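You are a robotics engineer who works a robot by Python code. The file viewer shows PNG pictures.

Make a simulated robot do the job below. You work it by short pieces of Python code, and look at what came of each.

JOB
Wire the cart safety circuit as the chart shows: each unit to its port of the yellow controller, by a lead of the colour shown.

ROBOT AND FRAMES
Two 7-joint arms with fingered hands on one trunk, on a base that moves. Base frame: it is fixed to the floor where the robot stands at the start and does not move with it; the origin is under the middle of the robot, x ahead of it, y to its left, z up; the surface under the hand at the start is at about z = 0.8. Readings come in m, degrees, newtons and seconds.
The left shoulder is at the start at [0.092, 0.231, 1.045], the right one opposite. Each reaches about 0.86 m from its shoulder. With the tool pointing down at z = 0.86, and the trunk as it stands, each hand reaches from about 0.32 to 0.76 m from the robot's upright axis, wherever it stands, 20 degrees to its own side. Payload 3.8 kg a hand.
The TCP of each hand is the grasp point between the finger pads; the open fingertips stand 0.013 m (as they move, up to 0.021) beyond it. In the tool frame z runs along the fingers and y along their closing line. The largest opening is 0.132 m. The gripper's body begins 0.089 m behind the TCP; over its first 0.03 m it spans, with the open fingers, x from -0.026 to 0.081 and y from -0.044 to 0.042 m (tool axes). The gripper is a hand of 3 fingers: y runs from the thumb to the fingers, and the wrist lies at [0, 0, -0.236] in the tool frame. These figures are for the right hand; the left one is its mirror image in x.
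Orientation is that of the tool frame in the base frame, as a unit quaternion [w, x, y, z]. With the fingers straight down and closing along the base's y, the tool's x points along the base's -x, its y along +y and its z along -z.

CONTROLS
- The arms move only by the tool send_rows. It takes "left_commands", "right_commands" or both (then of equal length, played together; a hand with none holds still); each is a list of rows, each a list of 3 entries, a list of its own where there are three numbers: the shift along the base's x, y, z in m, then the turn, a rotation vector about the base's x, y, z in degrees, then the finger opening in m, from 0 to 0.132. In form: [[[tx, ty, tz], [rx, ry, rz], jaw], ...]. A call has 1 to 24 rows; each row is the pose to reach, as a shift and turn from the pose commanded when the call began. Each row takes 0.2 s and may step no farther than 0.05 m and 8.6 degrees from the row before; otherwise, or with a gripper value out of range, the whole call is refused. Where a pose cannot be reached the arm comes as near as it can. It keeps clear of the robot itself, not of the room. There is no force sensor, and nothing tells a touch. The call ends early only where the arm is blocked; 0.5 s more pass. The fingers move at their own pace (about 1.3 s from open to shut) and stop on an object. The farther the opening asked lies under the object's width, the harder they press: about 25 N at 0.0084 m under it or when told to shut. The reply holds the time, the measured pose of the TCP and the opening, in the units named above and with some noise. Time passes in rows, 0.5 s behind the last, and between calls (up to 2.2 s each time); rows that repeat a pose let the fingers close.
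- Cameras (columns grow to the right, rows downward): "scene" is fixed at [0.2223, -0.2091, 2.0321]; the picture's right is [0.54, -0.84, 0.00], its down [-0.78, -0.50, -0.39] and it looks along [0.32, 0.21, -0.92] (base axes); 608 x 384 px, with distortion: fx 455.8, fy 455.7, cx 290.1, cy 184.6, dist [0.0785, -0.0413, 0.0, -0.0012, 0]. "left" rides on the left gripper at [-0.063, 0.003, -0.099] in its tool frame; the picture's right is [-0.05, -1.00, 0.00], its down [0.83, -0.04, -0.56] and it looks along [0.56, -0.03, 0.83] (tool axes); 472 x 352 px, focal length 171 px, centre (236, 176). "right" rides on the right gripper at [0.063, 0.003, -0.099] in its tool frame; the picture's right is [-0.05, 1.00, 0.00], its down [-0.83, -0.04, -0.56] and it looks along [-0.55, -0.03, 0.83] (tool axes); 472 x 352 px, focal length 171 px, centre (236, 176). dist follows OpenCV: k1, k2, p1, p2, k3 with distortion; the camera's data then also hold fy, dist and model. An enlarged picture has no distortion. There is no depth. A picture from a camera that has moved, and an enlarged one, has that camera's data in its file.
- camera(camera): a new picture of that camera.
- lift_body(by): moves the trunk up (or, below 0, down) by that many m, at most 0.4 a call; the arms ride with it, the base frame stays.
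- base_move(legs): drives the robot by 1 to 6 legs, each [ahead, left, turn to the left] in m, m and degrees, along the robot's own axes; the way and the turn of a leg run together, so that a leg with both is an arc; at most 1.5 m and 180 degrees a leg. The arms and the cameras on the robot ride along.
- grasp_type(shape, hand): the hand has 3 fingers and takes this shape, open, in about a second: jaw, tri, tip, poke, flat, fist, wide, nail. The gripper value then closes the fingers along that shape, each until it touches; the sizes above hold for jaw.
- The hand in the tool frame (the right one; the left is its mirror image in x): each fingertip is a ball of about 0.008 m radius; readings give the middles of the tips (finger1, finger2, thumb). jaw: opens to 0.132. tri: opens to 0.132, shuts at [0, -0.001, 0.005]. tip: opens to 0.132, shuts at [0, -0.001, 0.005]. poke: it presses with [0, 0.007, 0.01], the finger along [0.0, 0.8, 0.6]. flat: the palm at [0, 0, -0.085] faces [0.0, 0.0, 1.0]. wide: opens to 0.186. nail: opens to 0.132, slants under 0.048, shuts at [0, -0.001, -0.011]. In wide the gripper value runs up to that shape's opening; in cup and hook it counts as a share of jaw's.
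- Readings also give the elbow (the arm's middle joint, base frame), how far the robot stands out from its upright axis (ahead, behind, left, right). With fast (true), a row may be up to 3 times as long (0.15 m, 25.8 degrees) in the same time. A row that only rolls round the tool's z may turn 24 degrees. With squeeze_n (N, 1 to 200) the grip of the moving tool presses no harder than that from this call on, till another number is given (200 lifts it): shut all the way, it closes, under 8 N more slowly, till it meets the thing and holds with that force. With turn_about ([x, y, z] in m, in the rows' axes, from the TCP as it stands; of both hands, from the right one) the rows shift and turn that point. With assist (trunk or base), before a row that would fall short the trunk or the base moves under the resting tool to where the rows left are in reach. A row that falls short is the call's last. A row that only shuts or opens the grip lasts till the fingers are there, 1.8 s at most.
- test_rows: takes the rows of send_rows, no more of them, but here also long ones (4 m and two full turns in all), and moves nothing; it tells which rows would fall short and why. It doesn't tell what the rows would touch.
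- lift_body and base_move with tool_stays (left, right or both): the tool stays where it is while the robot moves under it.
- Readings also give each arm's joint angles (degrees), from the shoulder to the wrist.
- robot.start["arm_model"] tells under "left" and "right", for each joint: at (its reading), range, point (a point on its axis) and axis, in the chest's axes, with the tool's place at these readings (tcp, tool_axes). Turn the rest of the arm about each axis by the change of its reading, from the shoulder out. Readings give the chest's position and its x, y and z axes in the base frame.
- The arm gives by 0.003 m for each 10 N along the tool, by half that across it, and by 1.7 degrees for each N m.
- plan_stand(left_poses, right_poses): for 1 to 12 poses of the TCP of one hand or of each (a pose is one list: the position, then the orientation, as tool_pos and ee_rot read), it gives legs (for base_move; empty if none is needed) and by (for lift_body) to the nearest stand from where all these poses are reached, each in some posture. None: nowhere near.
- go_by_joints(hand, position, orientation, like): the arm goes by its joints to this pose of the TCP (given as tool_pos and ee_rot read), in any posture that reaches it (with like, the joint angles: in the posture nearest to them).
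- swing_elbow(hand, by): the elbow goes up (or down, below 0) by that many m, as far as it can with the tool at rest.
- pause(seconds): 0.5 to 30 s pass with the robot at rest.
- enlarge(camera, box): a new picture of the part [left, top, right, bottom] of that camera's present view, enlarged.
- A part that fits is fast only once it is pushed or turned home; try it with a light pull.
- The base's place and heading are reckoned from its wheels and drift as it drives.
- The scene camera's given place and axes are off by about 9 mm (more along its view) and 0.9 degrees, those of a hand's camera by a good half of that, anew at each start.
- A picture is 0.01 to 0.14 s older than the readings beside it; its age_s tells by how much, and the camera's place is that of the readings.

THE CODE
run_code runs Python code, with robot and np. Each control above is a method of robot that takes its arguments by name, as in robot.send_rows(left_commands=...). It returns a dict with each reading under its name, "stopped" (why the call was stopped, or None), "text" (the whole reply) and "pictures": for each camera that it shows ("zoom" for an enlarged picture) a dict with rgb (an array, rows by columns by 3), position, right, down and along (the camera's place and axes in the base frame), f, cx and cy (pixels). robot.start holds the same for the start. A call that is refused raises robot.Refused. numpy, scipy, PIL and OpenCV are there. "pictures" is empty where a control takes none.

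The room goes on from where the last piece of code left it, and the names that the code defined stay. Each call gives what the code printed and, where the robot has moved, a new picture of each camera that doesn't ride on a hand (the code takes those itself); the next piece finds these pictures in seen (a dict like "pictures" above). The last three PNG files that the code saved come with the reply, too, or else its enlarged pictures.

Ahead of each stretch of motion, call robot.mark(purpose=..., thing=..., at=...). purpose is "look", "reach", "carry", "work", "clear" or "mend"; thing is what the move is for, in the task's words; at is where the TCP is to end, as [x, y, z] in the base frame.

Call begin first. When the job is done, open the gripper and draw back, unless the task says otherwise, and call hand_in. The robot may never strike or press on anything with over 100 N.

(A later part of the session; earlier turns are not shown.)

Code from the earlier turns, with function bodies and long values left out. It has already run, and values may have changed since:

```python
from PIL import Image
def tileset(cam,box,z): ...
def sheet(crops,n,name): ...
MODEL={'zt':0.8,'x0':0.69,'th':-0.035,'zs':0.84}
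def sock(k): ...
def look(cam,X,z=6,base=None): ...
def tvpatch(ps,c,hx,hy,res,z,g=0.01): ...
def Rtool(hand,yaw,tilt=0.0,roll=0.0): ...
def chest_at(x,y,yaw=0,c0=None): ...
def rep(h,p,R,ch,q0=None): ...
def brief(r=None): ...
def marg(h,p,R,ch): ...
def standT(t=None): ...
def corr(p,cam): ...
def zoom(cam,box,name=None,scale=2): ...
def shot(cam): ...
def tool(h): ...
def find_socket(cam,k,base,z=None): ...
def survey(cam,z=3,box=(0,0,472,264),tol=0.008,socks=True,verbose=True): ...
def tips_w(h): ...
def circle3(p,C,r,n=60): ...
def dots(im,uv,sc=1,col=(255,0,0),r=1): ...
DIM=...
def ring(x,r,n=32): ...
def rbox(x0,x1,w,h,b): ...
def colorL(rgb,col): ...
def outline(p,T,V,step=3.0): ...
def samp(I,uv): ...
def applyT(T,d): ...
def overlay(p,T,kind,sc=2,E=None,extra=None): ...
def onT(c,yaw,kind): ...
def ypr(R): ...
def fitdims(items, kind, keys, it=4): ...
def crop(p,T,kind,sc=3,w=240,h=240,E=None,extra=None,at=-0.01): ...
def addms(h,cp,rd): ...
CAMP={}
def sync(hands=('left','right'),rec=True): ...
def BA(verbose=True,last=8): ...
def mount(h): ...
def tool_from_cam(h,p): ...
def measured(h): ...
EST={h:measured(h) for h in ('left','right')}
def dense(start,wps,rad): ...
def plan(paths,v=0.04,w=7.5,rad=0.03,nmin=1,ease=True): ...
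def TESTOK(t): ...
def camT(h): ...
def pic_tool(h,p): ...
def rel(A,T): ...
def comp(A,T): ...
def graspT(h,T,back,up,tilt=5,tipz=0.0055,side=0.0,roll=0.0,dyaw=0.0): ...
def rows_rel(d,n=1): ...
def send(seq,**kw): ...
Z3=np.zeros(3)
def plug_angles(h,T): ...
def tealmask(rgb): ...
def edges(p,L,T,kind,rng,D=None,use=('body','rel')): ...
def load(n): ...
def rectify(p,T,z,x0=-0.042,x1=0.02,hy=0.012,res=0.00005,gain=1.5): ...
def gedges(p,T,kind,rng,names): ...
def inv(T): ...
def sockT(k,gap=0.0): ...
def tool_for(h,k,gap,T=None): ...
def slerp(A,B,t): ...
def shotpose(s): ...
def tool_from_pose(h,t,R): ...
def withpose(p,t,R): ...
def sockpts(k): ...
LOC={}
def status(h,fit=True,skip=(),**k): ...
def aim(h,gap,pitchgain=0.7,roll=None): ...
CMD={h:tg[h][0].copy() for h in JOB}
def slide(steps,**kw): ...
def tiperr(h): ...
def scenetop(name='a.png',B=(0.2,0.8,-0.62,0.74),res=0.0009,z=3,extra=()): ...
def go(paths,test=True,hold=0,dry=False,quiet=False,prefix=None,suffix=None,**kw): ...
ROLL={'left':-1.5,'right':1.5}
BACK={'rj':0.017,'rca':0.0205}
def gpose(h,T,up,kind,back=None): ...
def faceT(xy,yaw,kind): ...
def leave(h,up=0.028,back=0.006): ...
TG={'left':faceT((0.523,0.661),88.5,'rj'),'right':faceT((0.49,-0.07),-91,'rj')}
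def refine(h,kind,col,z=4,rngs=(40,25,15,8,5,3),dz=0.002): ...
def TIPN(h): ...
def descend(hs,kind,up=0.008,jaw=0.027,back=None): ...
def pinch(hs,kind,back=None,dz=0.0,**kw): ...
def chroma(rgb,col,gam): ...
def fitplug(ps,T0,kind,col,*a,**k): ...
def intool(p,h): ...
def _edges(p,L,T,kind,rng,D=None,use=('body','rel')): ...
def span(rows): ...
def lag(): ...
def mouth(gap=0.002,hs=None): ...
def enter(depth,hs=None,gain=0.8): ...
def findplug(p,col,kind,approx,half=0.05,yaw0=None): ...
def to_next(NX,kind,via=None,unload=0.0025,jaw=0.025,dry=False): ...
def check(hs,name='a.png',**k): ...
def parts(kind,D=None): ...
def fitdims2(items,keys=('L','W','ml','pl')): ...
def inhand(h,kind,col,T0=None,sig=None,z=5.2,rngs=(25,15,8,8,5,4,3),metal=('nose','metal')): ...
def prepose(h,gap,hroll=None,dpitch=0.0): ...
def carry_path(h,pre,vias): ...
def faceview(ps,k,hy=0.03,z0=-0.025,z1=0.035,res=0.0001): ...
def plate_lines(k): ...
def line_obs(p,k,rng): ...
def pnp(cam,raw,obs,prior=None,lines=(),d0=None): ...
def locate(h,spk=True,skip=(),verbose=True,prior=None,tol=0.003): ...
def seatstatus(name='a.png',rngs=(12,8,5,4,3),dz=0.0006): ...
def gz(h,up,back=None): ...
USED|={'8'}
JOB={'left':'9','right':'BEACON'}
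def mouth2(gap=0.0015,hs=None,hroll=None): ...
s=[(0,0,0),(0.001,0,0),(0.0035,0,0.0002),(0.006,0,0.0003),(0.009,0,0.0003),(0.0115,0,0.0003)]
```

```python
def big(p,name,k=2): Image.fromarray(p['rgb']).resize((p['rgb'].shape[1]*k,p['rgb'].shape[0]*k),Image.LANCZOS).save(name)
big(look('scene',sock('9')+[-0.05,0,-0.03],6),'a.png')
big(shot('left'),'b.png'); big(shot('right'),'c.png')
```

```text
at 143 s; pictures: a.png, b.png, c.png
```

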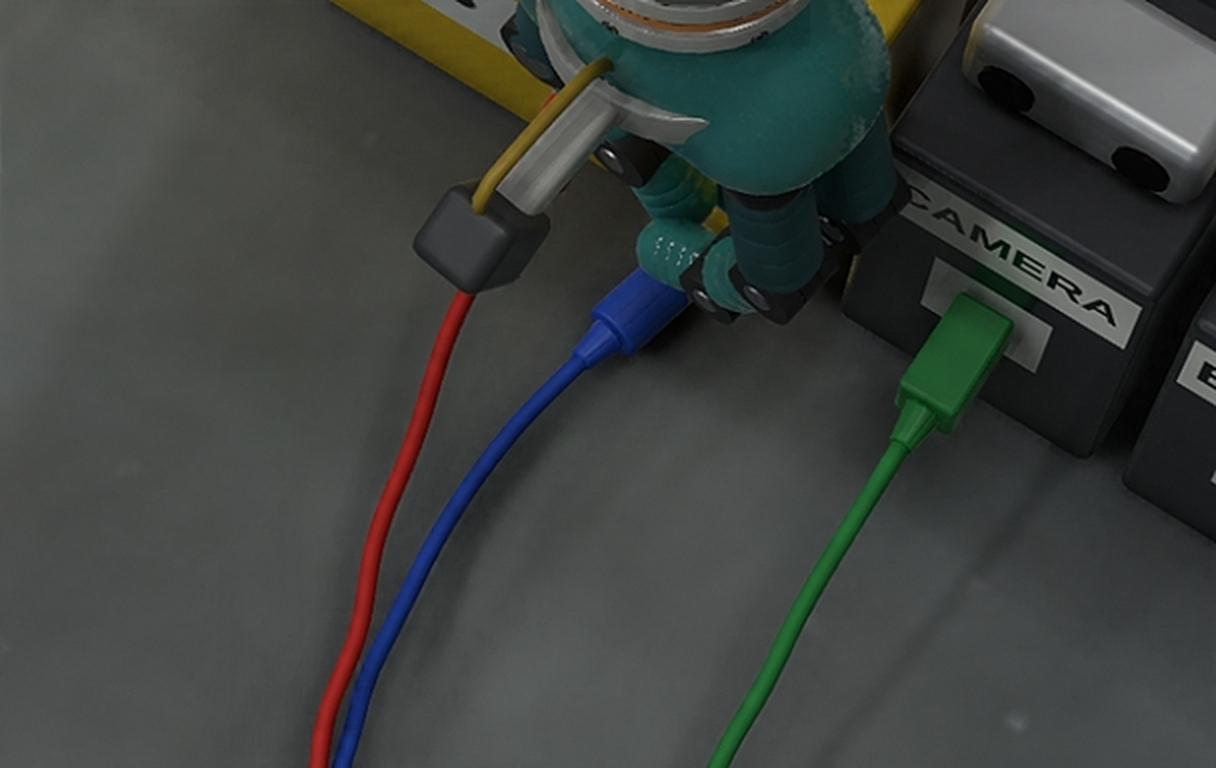

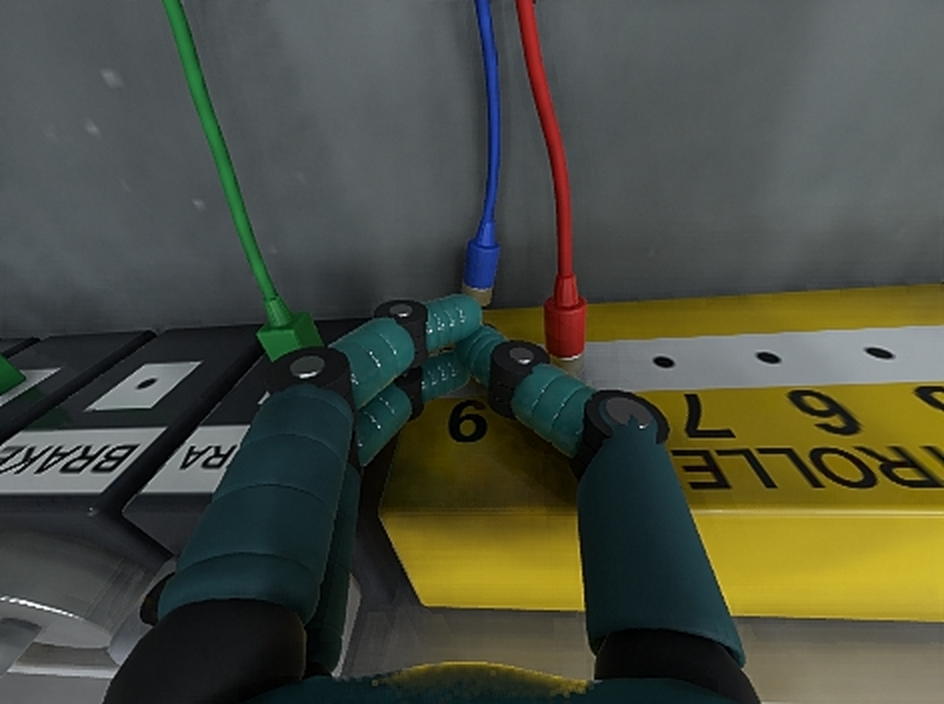

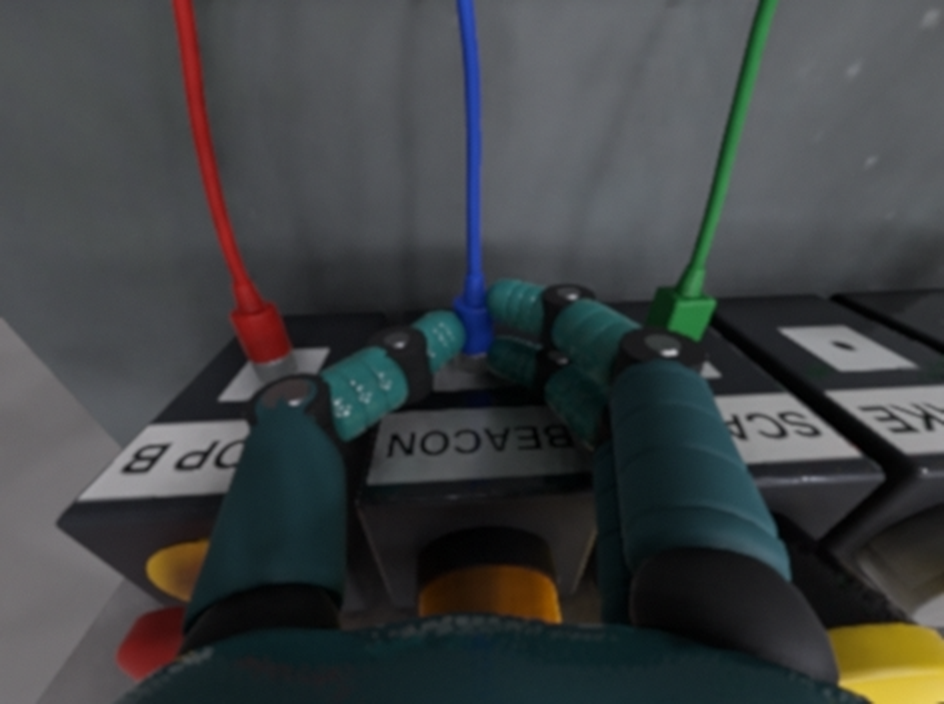

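```python
robot.mark(purpose='work',thing='blue plug in BEACON: press home and pull lightly',at=EST['right'][0].tolist())
slide({'right':[(0.0018,0,0),(0.0018,0,0),(-0.002,0,0),(-0.0065,0,0)],'left':[(-0.004,0,0),(-0.012,0,0.001),(-0.022,0,0.003),(-0.03,0,0.006)]})
JOB={'right':'BEACON'}
seatstatus()
A=locate('left',skip=('9',)); EST['left']=A
base=withpose(CAMP['left'],*LOC['left'])
p=withpose(look('left',np.array([0.655,-0.04,0.806]),3,base),*LOC['left']); big(p,'b.png')
TB=findplug(p,'B','rca',(0.655,-0.04))
```

```text
right at [ 0.6517 -0.3478  0.8597] err mm [ 6.8  0.4 -1.1] deg [ 0.16 -0.57 -0.12] open 0.0138 [[0.0127, 0.0125, 0.0039], [-0.0126, 0.0119, 0.0044], [0.0005, -0.0115, 0.0019]]
left at [ 0.639  -0.0417  0.8651] err mm [ 3.3  0.9 -2.1] deg [ 0.09 -0.14  0.2 ] open 0.0001 [[-0.0112, 0.0026, 0.0041], [0.0123, 0.0032, 0.0032], [0.0002, -0.0022, 0.002]]
right located by BRAKE .... med 0.6 lines 12 0.11 d mm [-0.14 -1.09  0.75] sd [0.19 0.2  0.17]
   in hand [20.  -0.4 -9.4] [-2.8  3.8 -9.8] 119 0.25
   face [ 1.52  0.17 -0.63] TIP [10.68 -0.   -0.5 ] angles [-1.1  0.8 -6.8]
   DEPTH INDEX 0.99
right located - commanded [2.31 0.47 0.14]
left located by 5 6 BRAKE ...... med 0.3 lines 0 0.00 d mm [-0.7   0.83 -0.5 ] sd [0.13 0.22 0.1 ]
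at 144 s; pictures: scene, a.png, b.png
```

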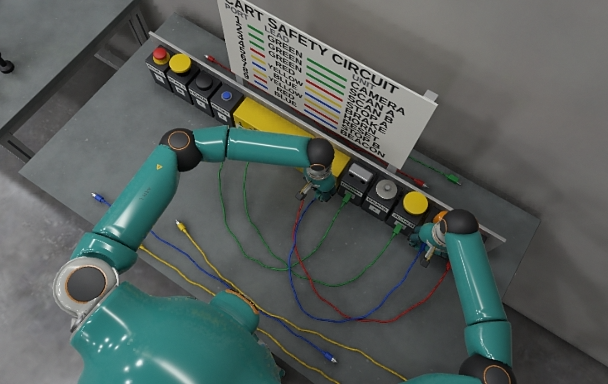

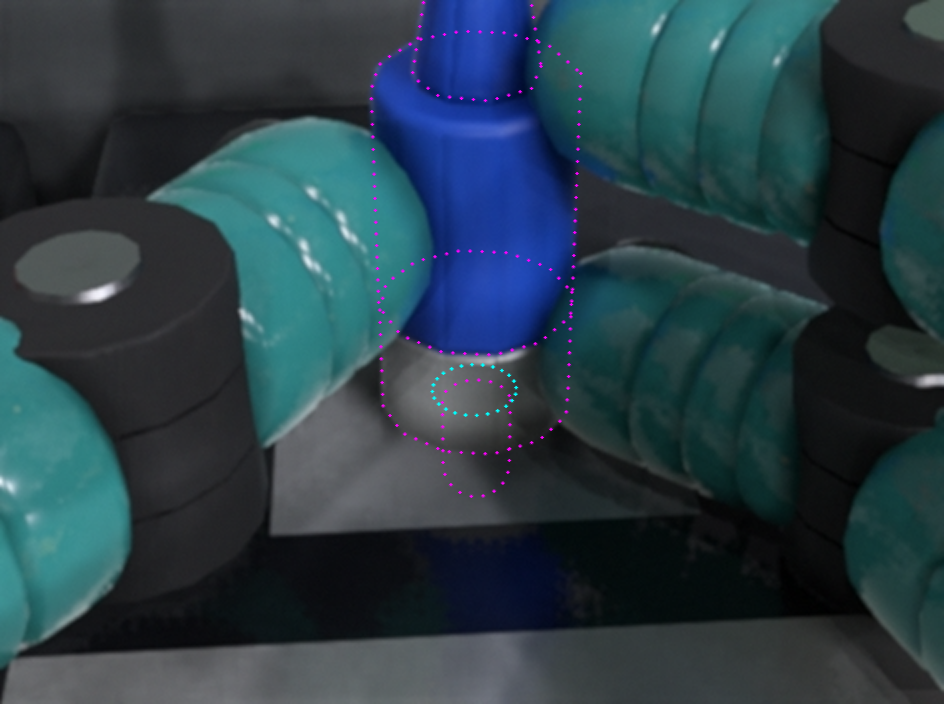

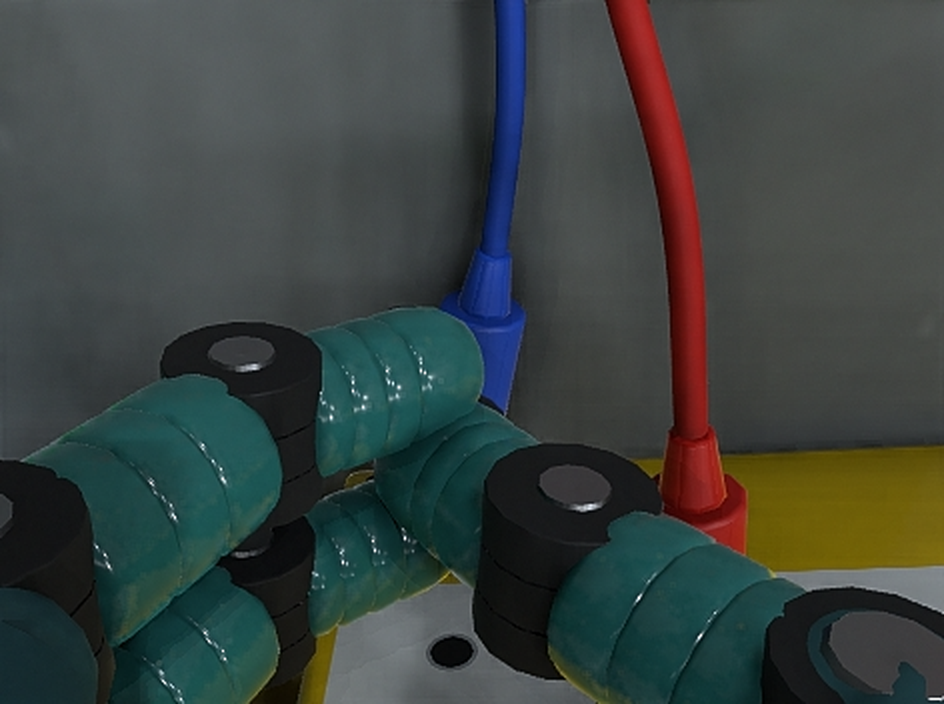

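```python
USED|={'BEACON'}
print(TB, DIM)
T=scenetop('a.png',B=(0.22,0.74,-0.56,0.42),res=0.0007,z=4)
pl=[withpose(corr(q,'left'),*LOC['left']) for q in tileset('left',(100,0,380,200),3)]
im=tvpatch(pl,(0.62,-0.04),0.07,0.08,0.0002,MODEL['zt']+0.005); Image.fromarray(im).save('b.png')
```

```text
None {'rj': {'L': 0.0274, 'W': 0.0151, 'H': 0.0145, 'nl': 0.0133, 'nw': 0.0115, 'nh': 0.008}, 'rca': {'L': np.float64(0.028766176657910283), 'W': np.float64(0.015015943218997465), 'ml': np.float64(0.009387542090231762), 'pl': np.float64(0.009154958482387546), 'pw': 0.0054}}
at 144 s; pictures: a.png, b.png
```

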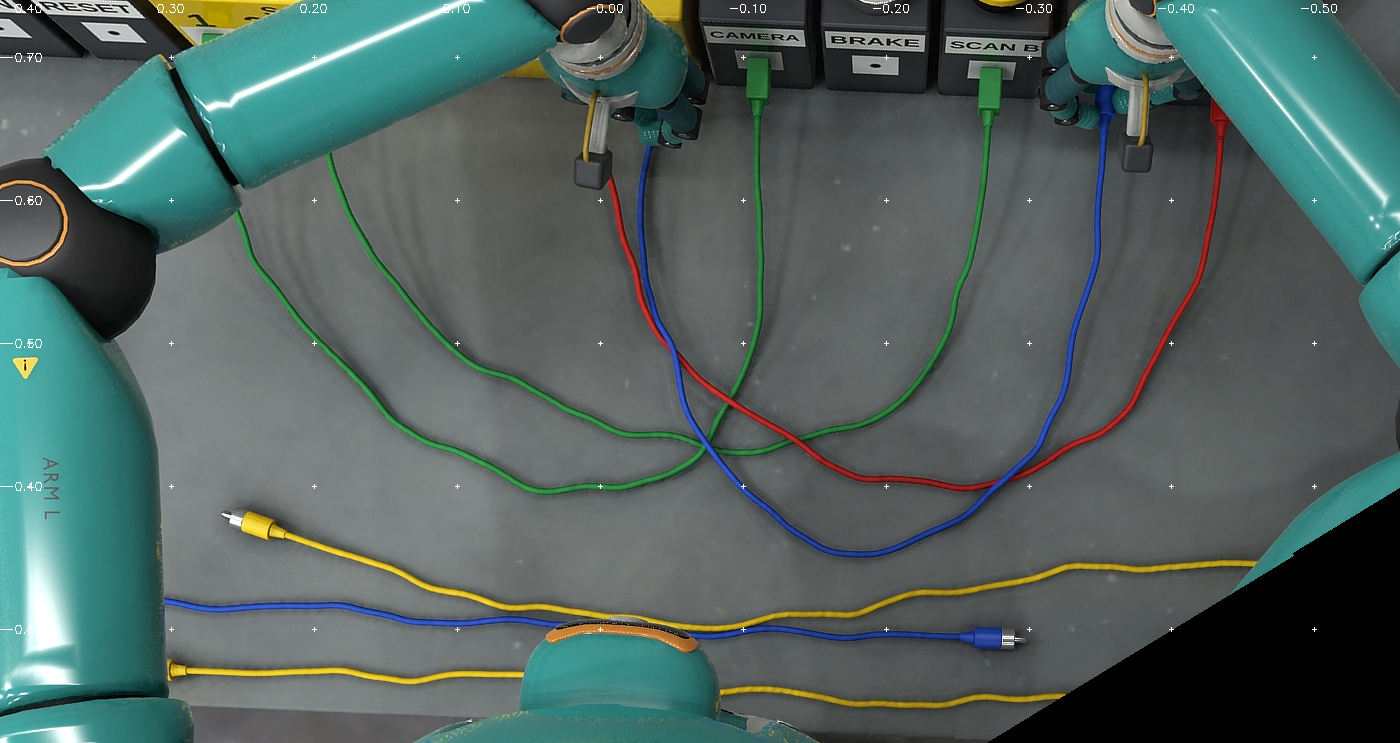

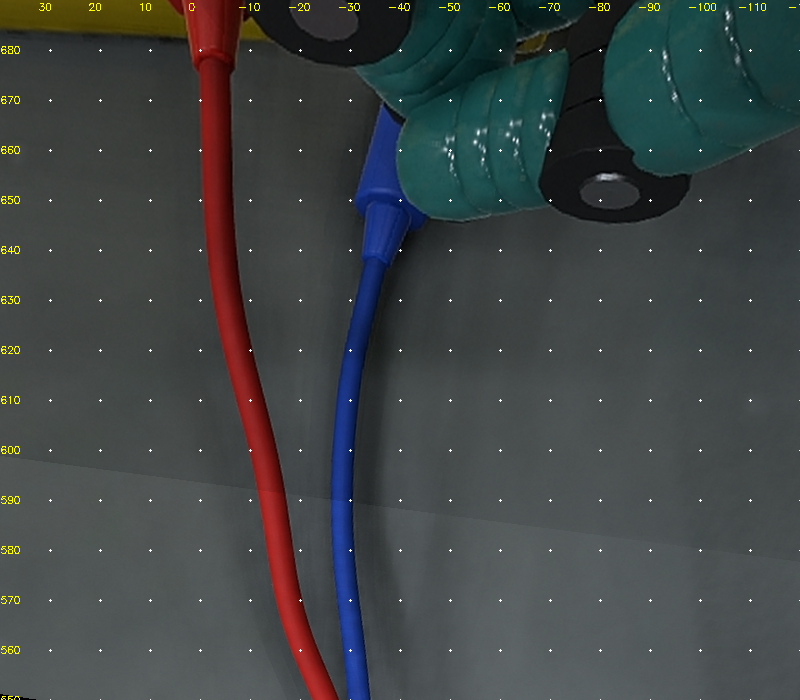

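```python
EST['right']=measured('right')
Rl=Rtool('left',0,3,ROLL['left']); A=EST['left']
Pl=[(np.array([0.615,-0.044,0.868]),slerp(A[1],Rl,0.5),0.008),(np.array([0.601,-0.044,0.858]),Rl,0.012),(np.array([0.600,-0.043,0.84]),Rl,0.012),(np.array([0.600,-0.041,0.826]),Rl,0.012)]
B=EST['right']; Rr=Rtool('right',-90,3,ROLL['right']); gr=np.array([0.395,-0.485,0.875])
Pr=[(B[0]+[-0.007,0,0.028],B[1],0.026),(np.array([0.53,-0.42,0.90]),slerp(B[1],Rr,0.45),0.027),(gr,Rr,0.027)]
u=np.array([0.0022,0,0])
robot.mark(purpose='mend',thing='cord of the fallen blue plug',at=[0.60,-0.0285,0.815])
pf={'right':[(u,0.0),(u,0.025)],'left':[(Z3,0.0),(Z3,0.004)]}
go({'left':Pl,'right':Pr},prefix=pf,v=0.04,rad=0.012)
A=locate('left',skip=('9',)); EST['left']=A
pl=[withpose(corr(q,'left'),*LOC['left']) for q in tileset('left',(140,60,340,230),3)]
im=tvpatch(pl,(0.62,-0.04),0.07,0.06,0.0002,MODEL['zt']+0.004); Image.fromarray(im).save('b.png')
big(shot('left'),'a.png'); print(A[0])
```

```text
left 17 rows; at [ 0.6006 -0.0411  0.8274] err mm [ 0.6 -0.1  1.4] deg [ 0.26 -0.12  0.21] open 0.011
right 17 rows; at [ 0.3938 -0.4843  0.8758] err mm [-1.2  0.7  0.8] deg [ 0.33 -0.19 -0.37] open 0.0265
left located by 4 5 BRAKE ..... med 0.3 lines 0 0.00 d mm [-0.22 -0.1   0.08] sd [0.09 0.2  0.14]
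[ 0.6004 -0.0411  0.8269]
at 149 s; pictures: scene, b.png, a.png
```

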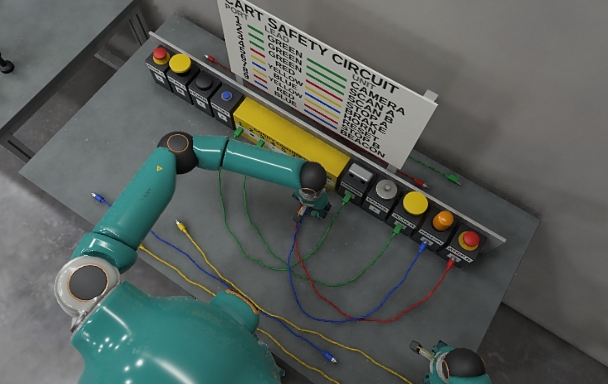

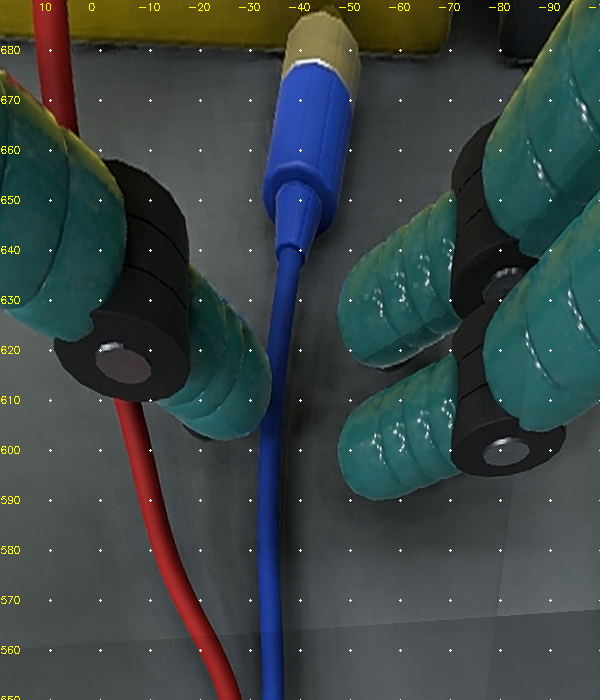

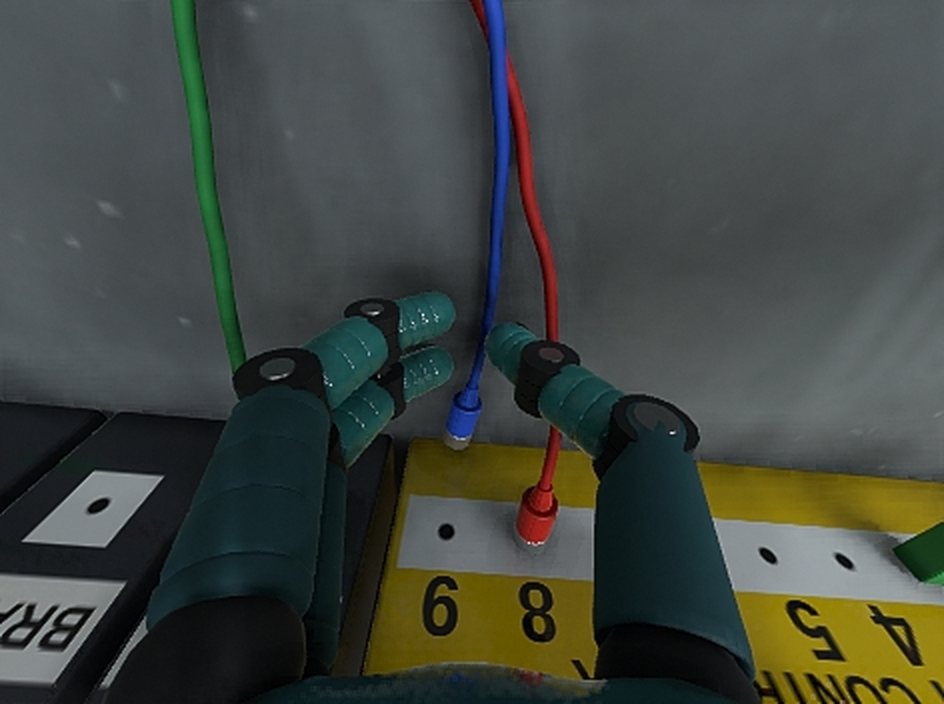

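```python
go({'left':[(np.array([0.602,-0.0345,0.820]),Rl,0.012),(np.array([0.602,-0.0342,0.8125]),Rl,0.012)]},v=0.008,nmin=3,rad=0.003,test=False)
send({'left':[(Z3,Z3,0.0),(Z3,Z3,0.0)]},squeeze_n=10)
big(zoom('left',(176,110,296,200)),'a.png')
```

```text
left 5 rows; at [ 0.6022 -0.035   0.8147] err mm [ 0.2 -0.8  2.2] deg [ 0.02  0.27 -0.29] open 0.0112
left at [ 0.602  -0.034   0.8158] err mm [0.  0.2 3.3] deg [-0.01  0.33 -0.22] open 0.0 [[-0.0121, 0.0056, 0.006], [0.012, 0.0044, 0.005], [-0.0002, -0.0085, 0.0051]]
at 152 s; pictures: scene, a.png
```

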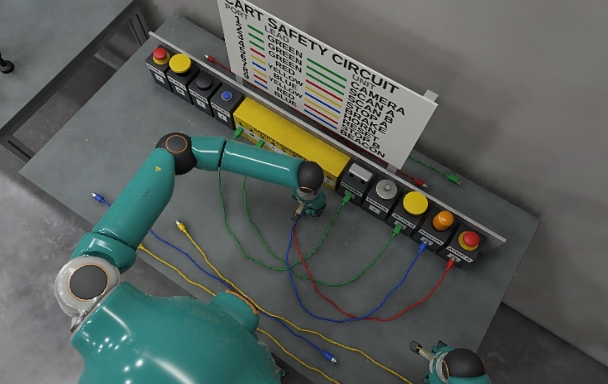

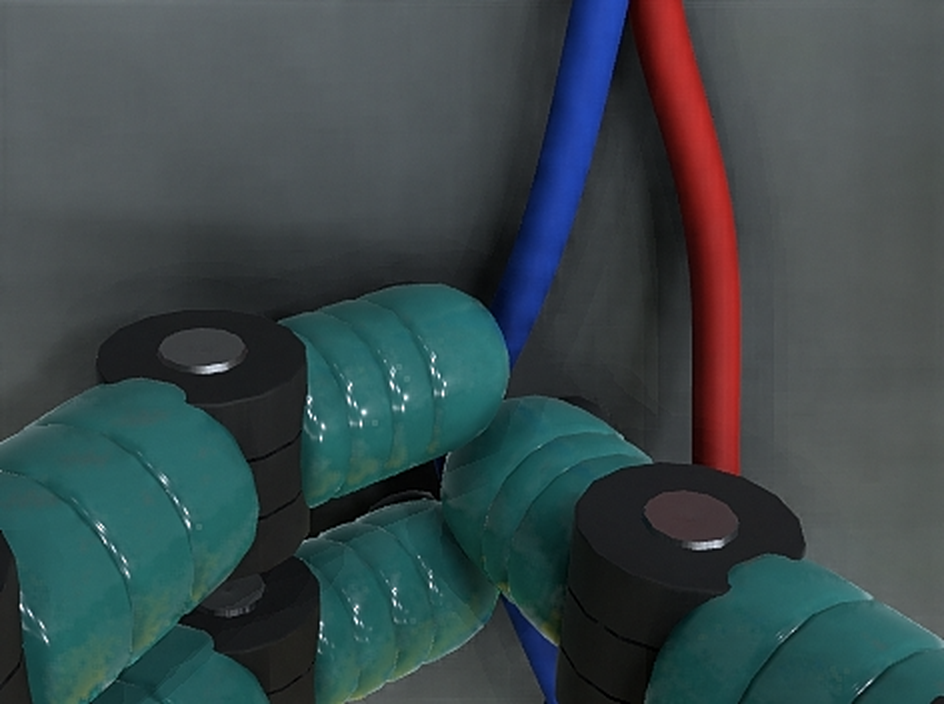

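```python
robot.mark(purpose='mend',thing='fallen blue plug: draw it into the open',at=[0.53,-0.073,0.815])
EST['left']=(CMD['left'].copy(),EST['left'][1])
z=0.8148
go({'left':[(np.array([0.597,-0.0365,z]),Rl,0),(np.array([0.57,-0.058,z]),Rl,0),(np.array([0.531,-0.073,z]),Rl,0)]},v=0.014,rad=0.01,test=False)
big(shot('left'),'a.png'); big(look('scene',np.array([0.57,-0.06,0.8]),5),'b.png')
```

```text
left 8 rows; at [ 0.5311 -0.0731  0.8148] err mm [ 0.1 -0.1  0. ] deg [-0.1   0.19 -0.26] open 0.0
at 154 s; pictures: scene, a.png, b.png
```

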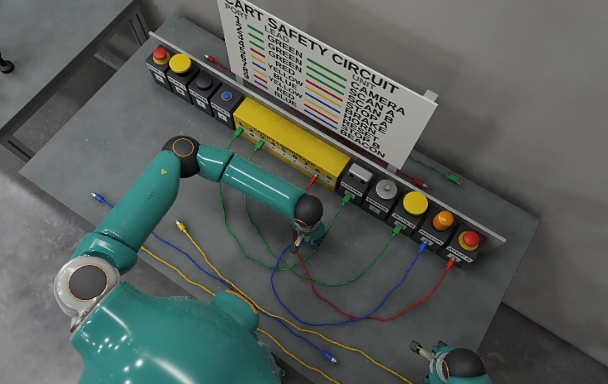

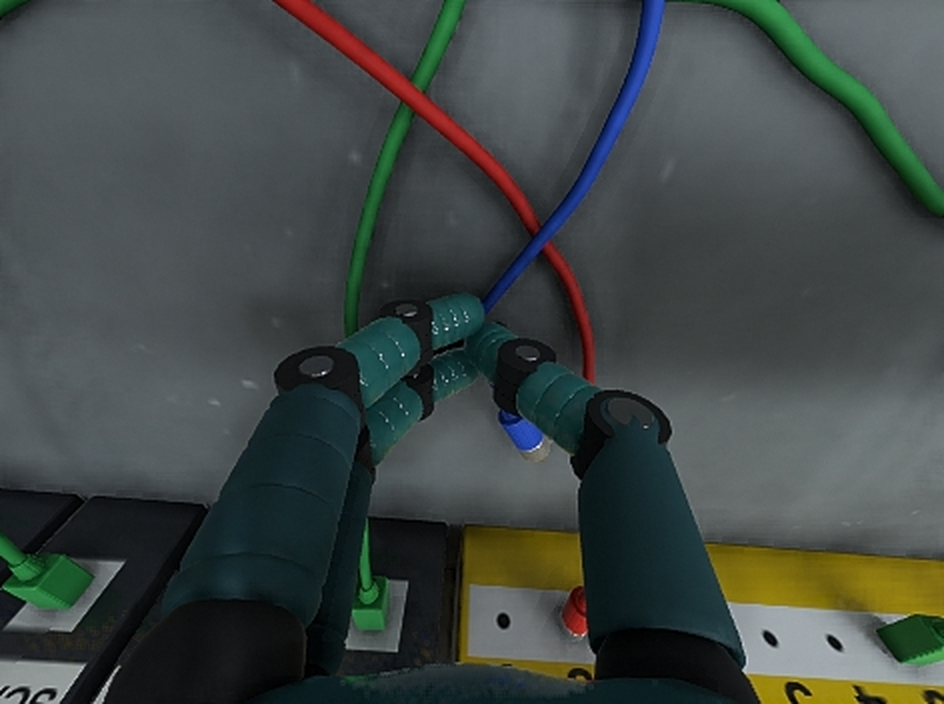

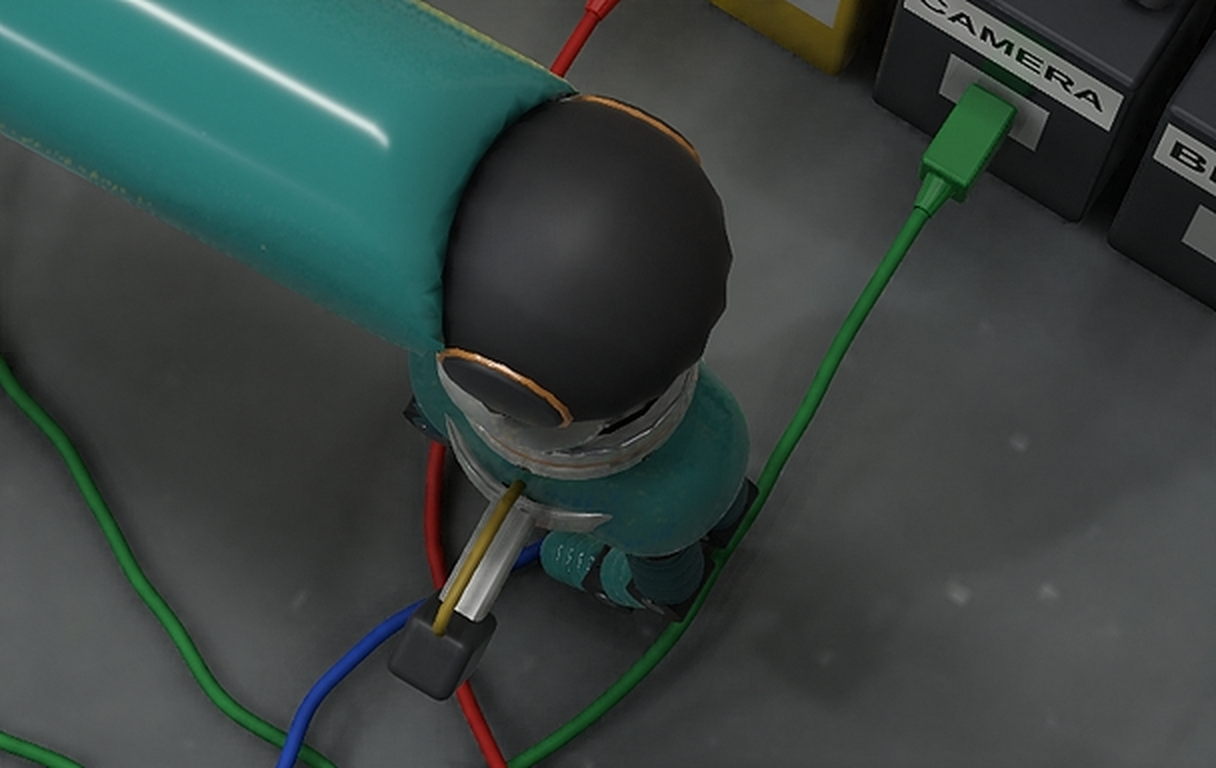

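```python
A=locate('left',skip=('9',)); EST['left']=A
pl=[withpose(corr(q,'left'),*LOC['left']) for q in tileset('left',(140,60,340,260),3)]
im=tvpatch(pl,(0.57,-0.06),0.08,0.07,0.0002,MODEL['zt']+0.0075); Image.fromarray(im).save('b.png')
```

```text
left located by 4 5 ... med 0.6 lines 0 0.00 d mm [-1.3  -0.06 -0.14] sd [0.2  0.21 0.24]
at 154 s; pictures: b.png
```

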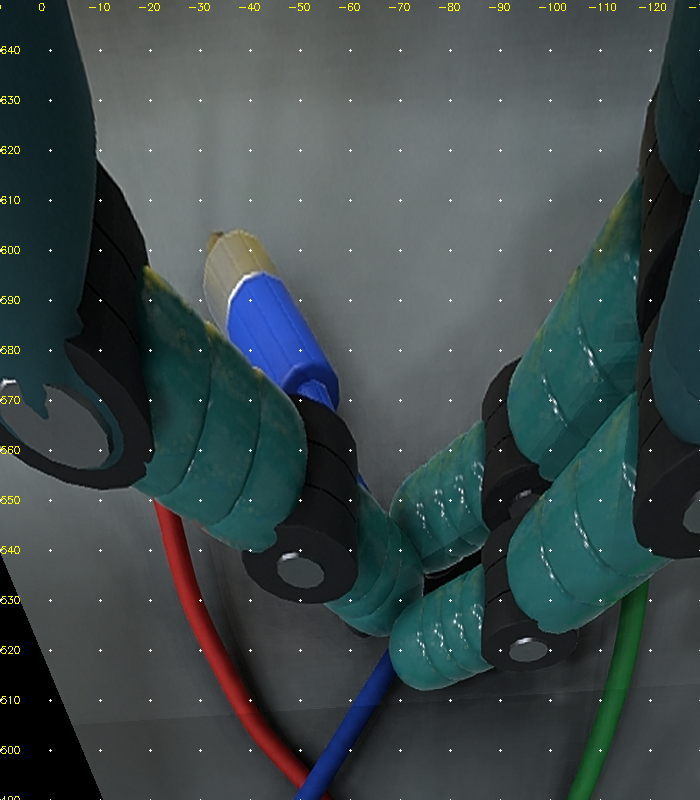

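```python
TG['left']=faceT((0.594,-0.040),26,'rca')
BACK['rca']=0.0187
g=gpose('left',TG['left'],0.028,'rca'); A=EST['left']; side=np.array([np.sin(np.radians(26)),-np.cos(np.radians(26)),0])*0.006
robot.mark(purpose='mend',thing='fallen blue plug: take it again',at=gpose('left',TG['left'],0.01,'rca')[0].tolist())
go({'left':[(A[0]+[0.003,0.001,0.016],A[1],0.016),(np.array([0.555,-0.062,0.836]),slerp(A[1],g[1],0.5),0.024),(g[0]+side,g[1],0.026)]},prefix={'left':[(Z3,0.012)]},v=0.018,rad=0.008,test=False)
im=refine('left','rca','B'); sheet([im],1,'a.png'); big(shot('left'),'b.png')
```

```text
left 8 rows; at [ 0.5803 -0.0545  0.8313] err mm [ 0.8 -0.9 -0.8] deg [0.05 0.15 0.29] open 0.0259
left plug [ 0.6008 -0.045   0.8061] yaw 18.6 160 0.25 tips in plug frame mm [[-30.9, -23.9, 19.5], [-7.1, -20.6, 20.1], [-24.8, 20.3, 20.2]]
at 157 s; pictures: scene, a.png, b.png
```

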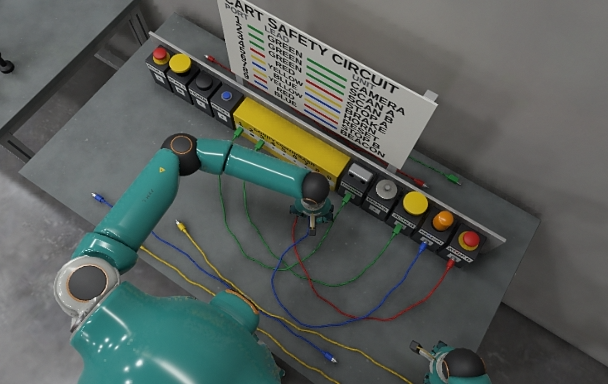

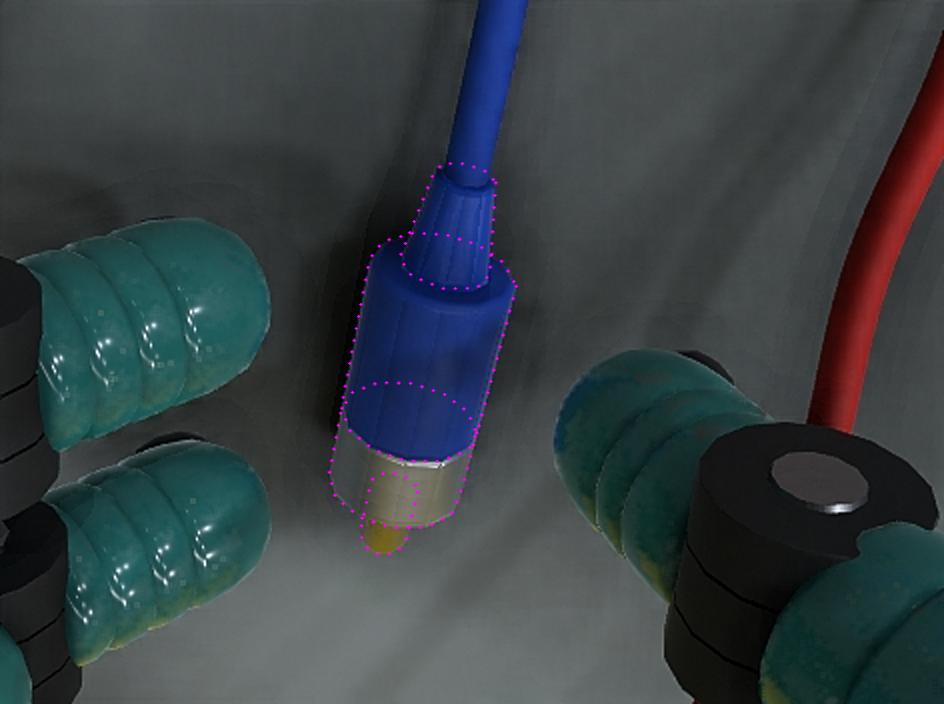

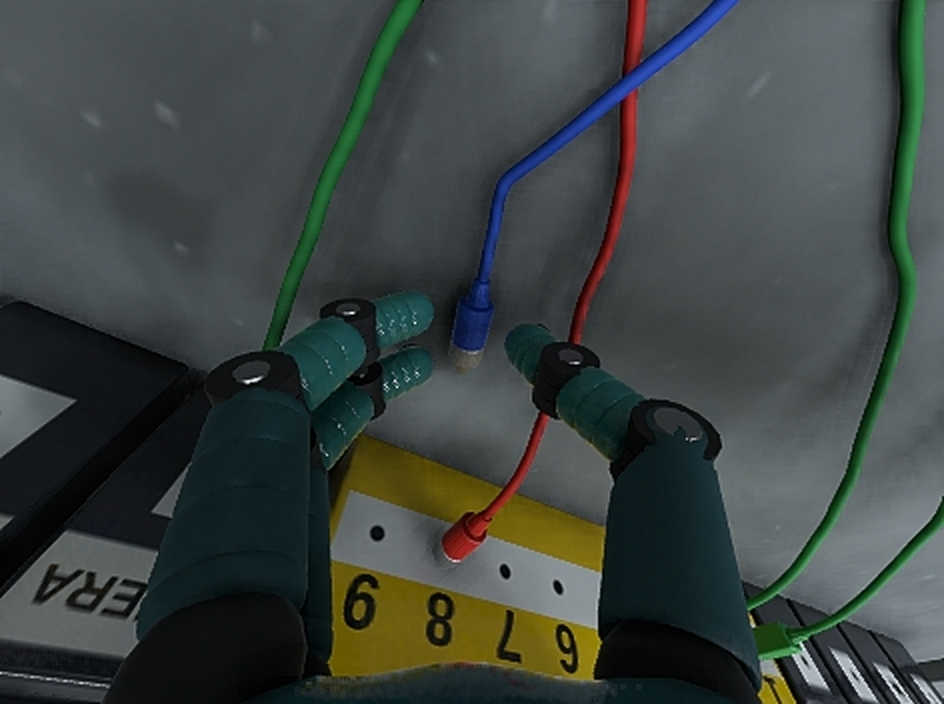

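```python
descend(['left'],'rca',up=0.0058,jaw=0.026)
im=refine('left','rca','B'); sheet([im],1,'a.png'); print(CMD['left'])
```

```text
left 5 rows; at [ 0.5824 -0.0514  0.8154] err mm [-0.3 -0.4  5.4] deg [ 0.24  0.24 -0.04] open 0.0267
left plug [ 0.6009 -0.0458  0.8069] yaw 19.4 176 0.26 tips in plug frame mm [[-31.1, -20.9, 2.8], [-7.1, -21.2, 3.4], [-18.6, 22.7, 3.6]]
[ 0.5828 -0.0509  0.81  ]
at 158 s; pictures: scene, a.png
```

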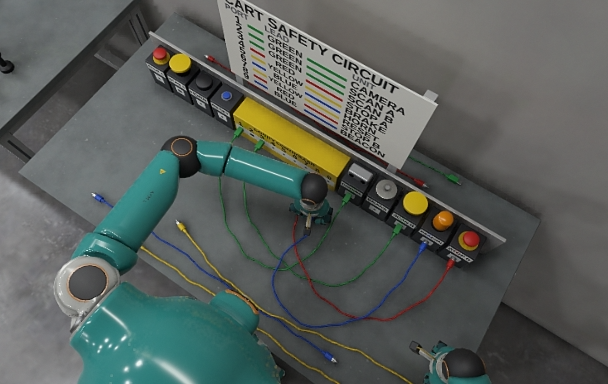

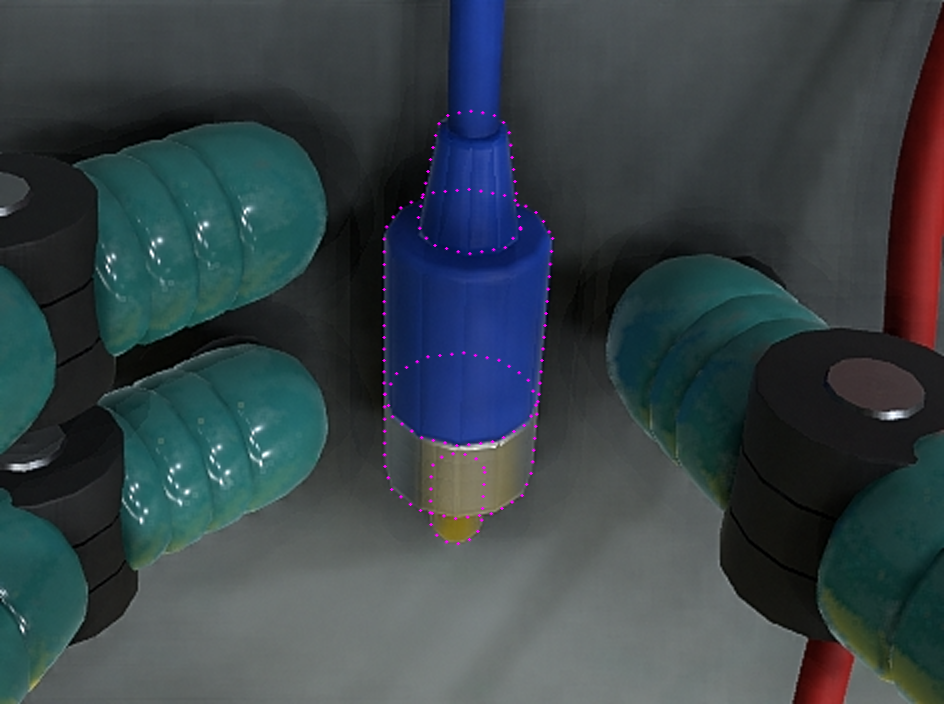

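```python
JOB={'left':'9'}
ims=pinch(['left'],'rca',dz=0.002,squeeze_n=10)
EST['left']=(CMD['left'].copy(),EST['left'][1]); A=EST['left']
pre=prepose('left',0.008)
robot.mark(purpose='carry',thing='blue lead plug to port 9',at=pre[0].tolist())
go({'left':[(A[0]+[0,0,0.014],A[1],0),(A[0]+[0.004,-0.002,0.045],slerp(A[1],pre[1],0.3),0)]},v=0.012,rad=0.008,prefix={'left':[(Z3,0.0)]},test=False)
check(['left'],'b.png'); sheet(ims,1,'a.png')
```

```text
left correction [ 0. -0.  2.]
left at [ 0.583  -0.0517  0.8128] err mm [ 0.2 -0.  -4.5] deg [-0.4  -0.29 -0.04] open 0.0177 [[-0.0121, 0.0148, 0.0051], [0.0117, 0.0137, 0.0041], [-0.0004, -0.0128, 0.0016]]
left in hand [19.3 -0.1 -6.3] [2.1 1.  2.3] 152 0.31 tips [[-31.4, -13.5, 1.3], [-7.7, -13.2, 3.9], [-19.0, 13.8, 4.5]]
left 7 rows; at [ 0.5865 -0.0533  0.8574] err mm [-0.3 -0.4  0.3] deg [-0.27 -0.37 -0.2 ] open 0.0149
left in hand [20.9  0.6 -8.6] [2.6 2.5 4.8] 153 0.4 open 0.0149 tips [[-33.1, -13.5, 5.1], [-9.1, -12.8, 7.1], [-19.5, 14.8, 5.6]]
at 161 s; pictures: scene, b.png, a.png
```

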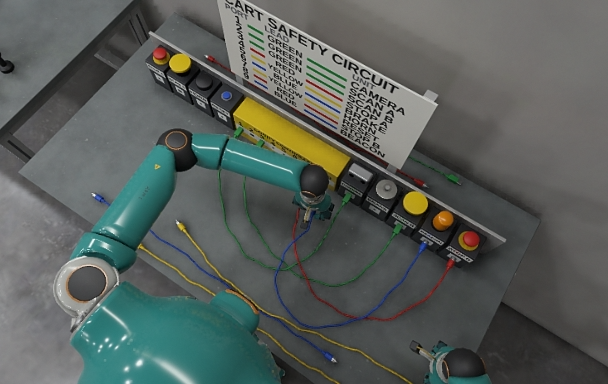

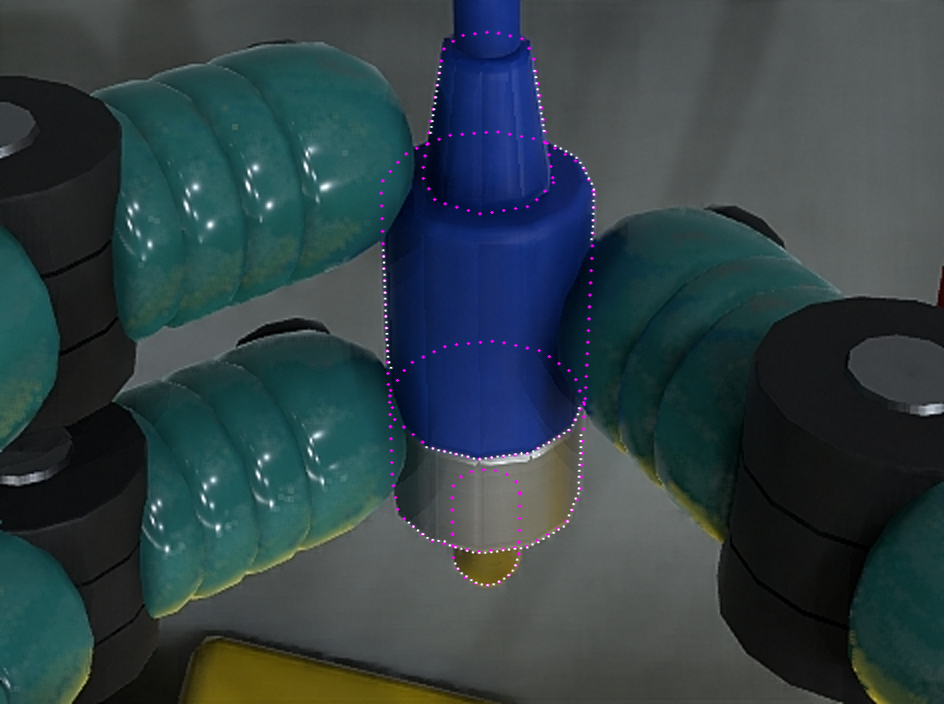

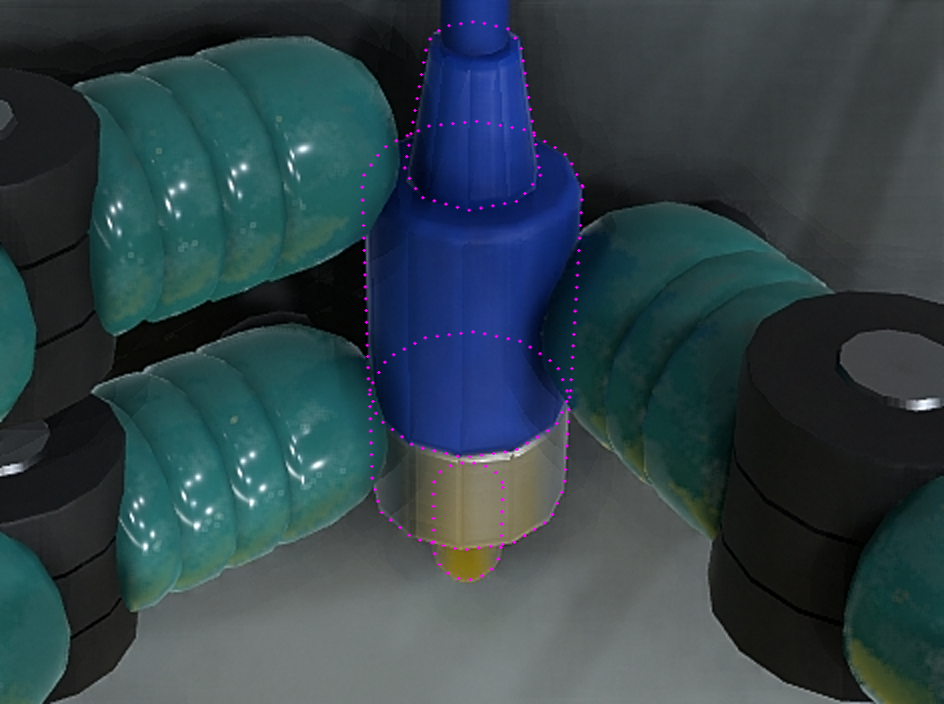

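```python
pre=prepose('left',0.007); A=EST['left']
go({'left':[(np.array([0.61,-0.047,0.866]),slerp(A[1],pre[1],0.8),0),(pre[0]+[-0.012,0,0.001],pre[1],0),(pre[0],pre[1],0)]},v=0.014,rad=0.008,test=False)
sheet([status('left')],1,'a.png'); lag()
```

```text
left 7 rows; at [ 0.6438 -0.0436  0.86  ] err mm [-1.7 -0.3 -0.2] deg [-0.65 -0.06 -0.3 ] open 0.0149
left located by 4 5 6 9 BRAKE ...... med 0.7 lines 17 1.03 d mm [-0.11  0.19 -0.11] sd [0.11 0.15 0.09]
   in hand [20.3  0.8 -8. ] [3.3 2.4 3.2] 155 0.27
   face [-18.42  -0.29   0.68] TIP [-9.27 -0.22  0.68] angles [ 0.5  0.  -0.5]
left located - commanded [-1.69 -0.38 -0.04]
at 162 s; pictures: scene, a.png
```

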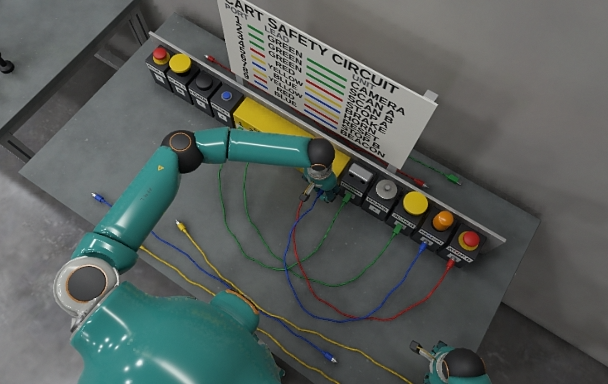

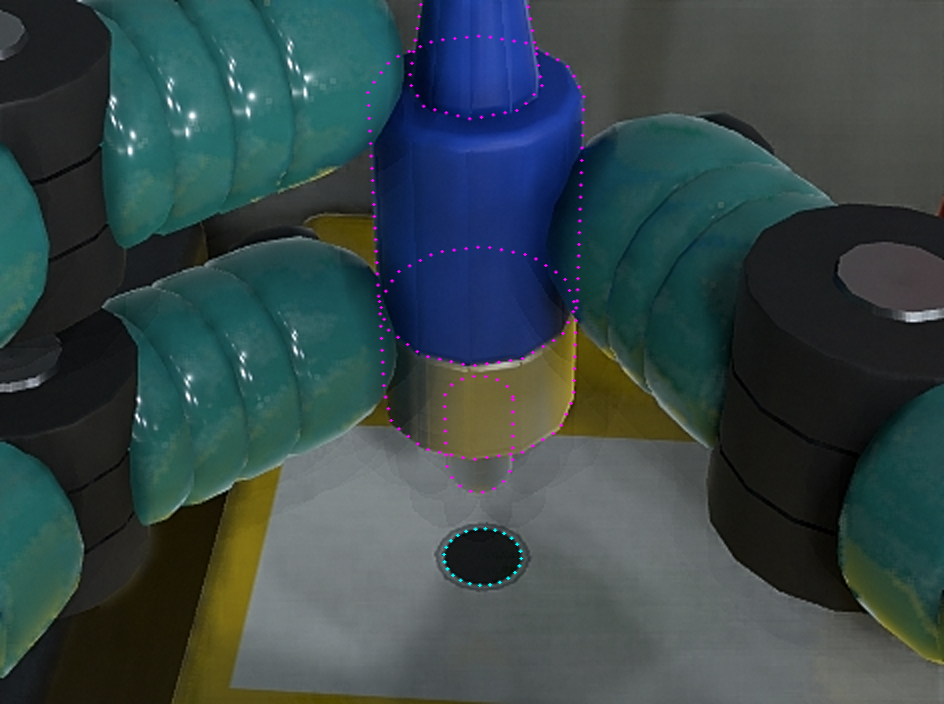

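```python
robot.mark(purpose='work',thing='blue plug into port 9',at=(EST['left'][0]+[0.019,0,0]).tolist())
mouth(0.0018)
sheet([status('left')],1,'a.png'); lag()
```

```text
left at [ 0.6512 -0.0436  0.8595] err mm [-0.   0.1  0. ] deg [ 0.09 -0.11 -0.  ] open 0.0149 [[-0.0121, 0.0148, 0.0051], [0.0119, 0.0132, 0.0041], [0.0004, -0.013, 0.0031]]
left located by 5 6 BRAKE ..... med 0.6 lines 17 0.91 d mm [ 0.47 -0.77 -0.39] sd [0.12 0.22 0.09]
   in hand [20.3  0.8 -7.8] [3.3 2.9 3.1] 156 0.22
   face [-10.74  -0.45   0.32] TIP [-1.58 -0.37  0.41] angles [ 0.5  0.5 -0.6]
left located - commanded [-1.47 -0.77  0.12]
at 163 s; pictures: scene, a.png
```

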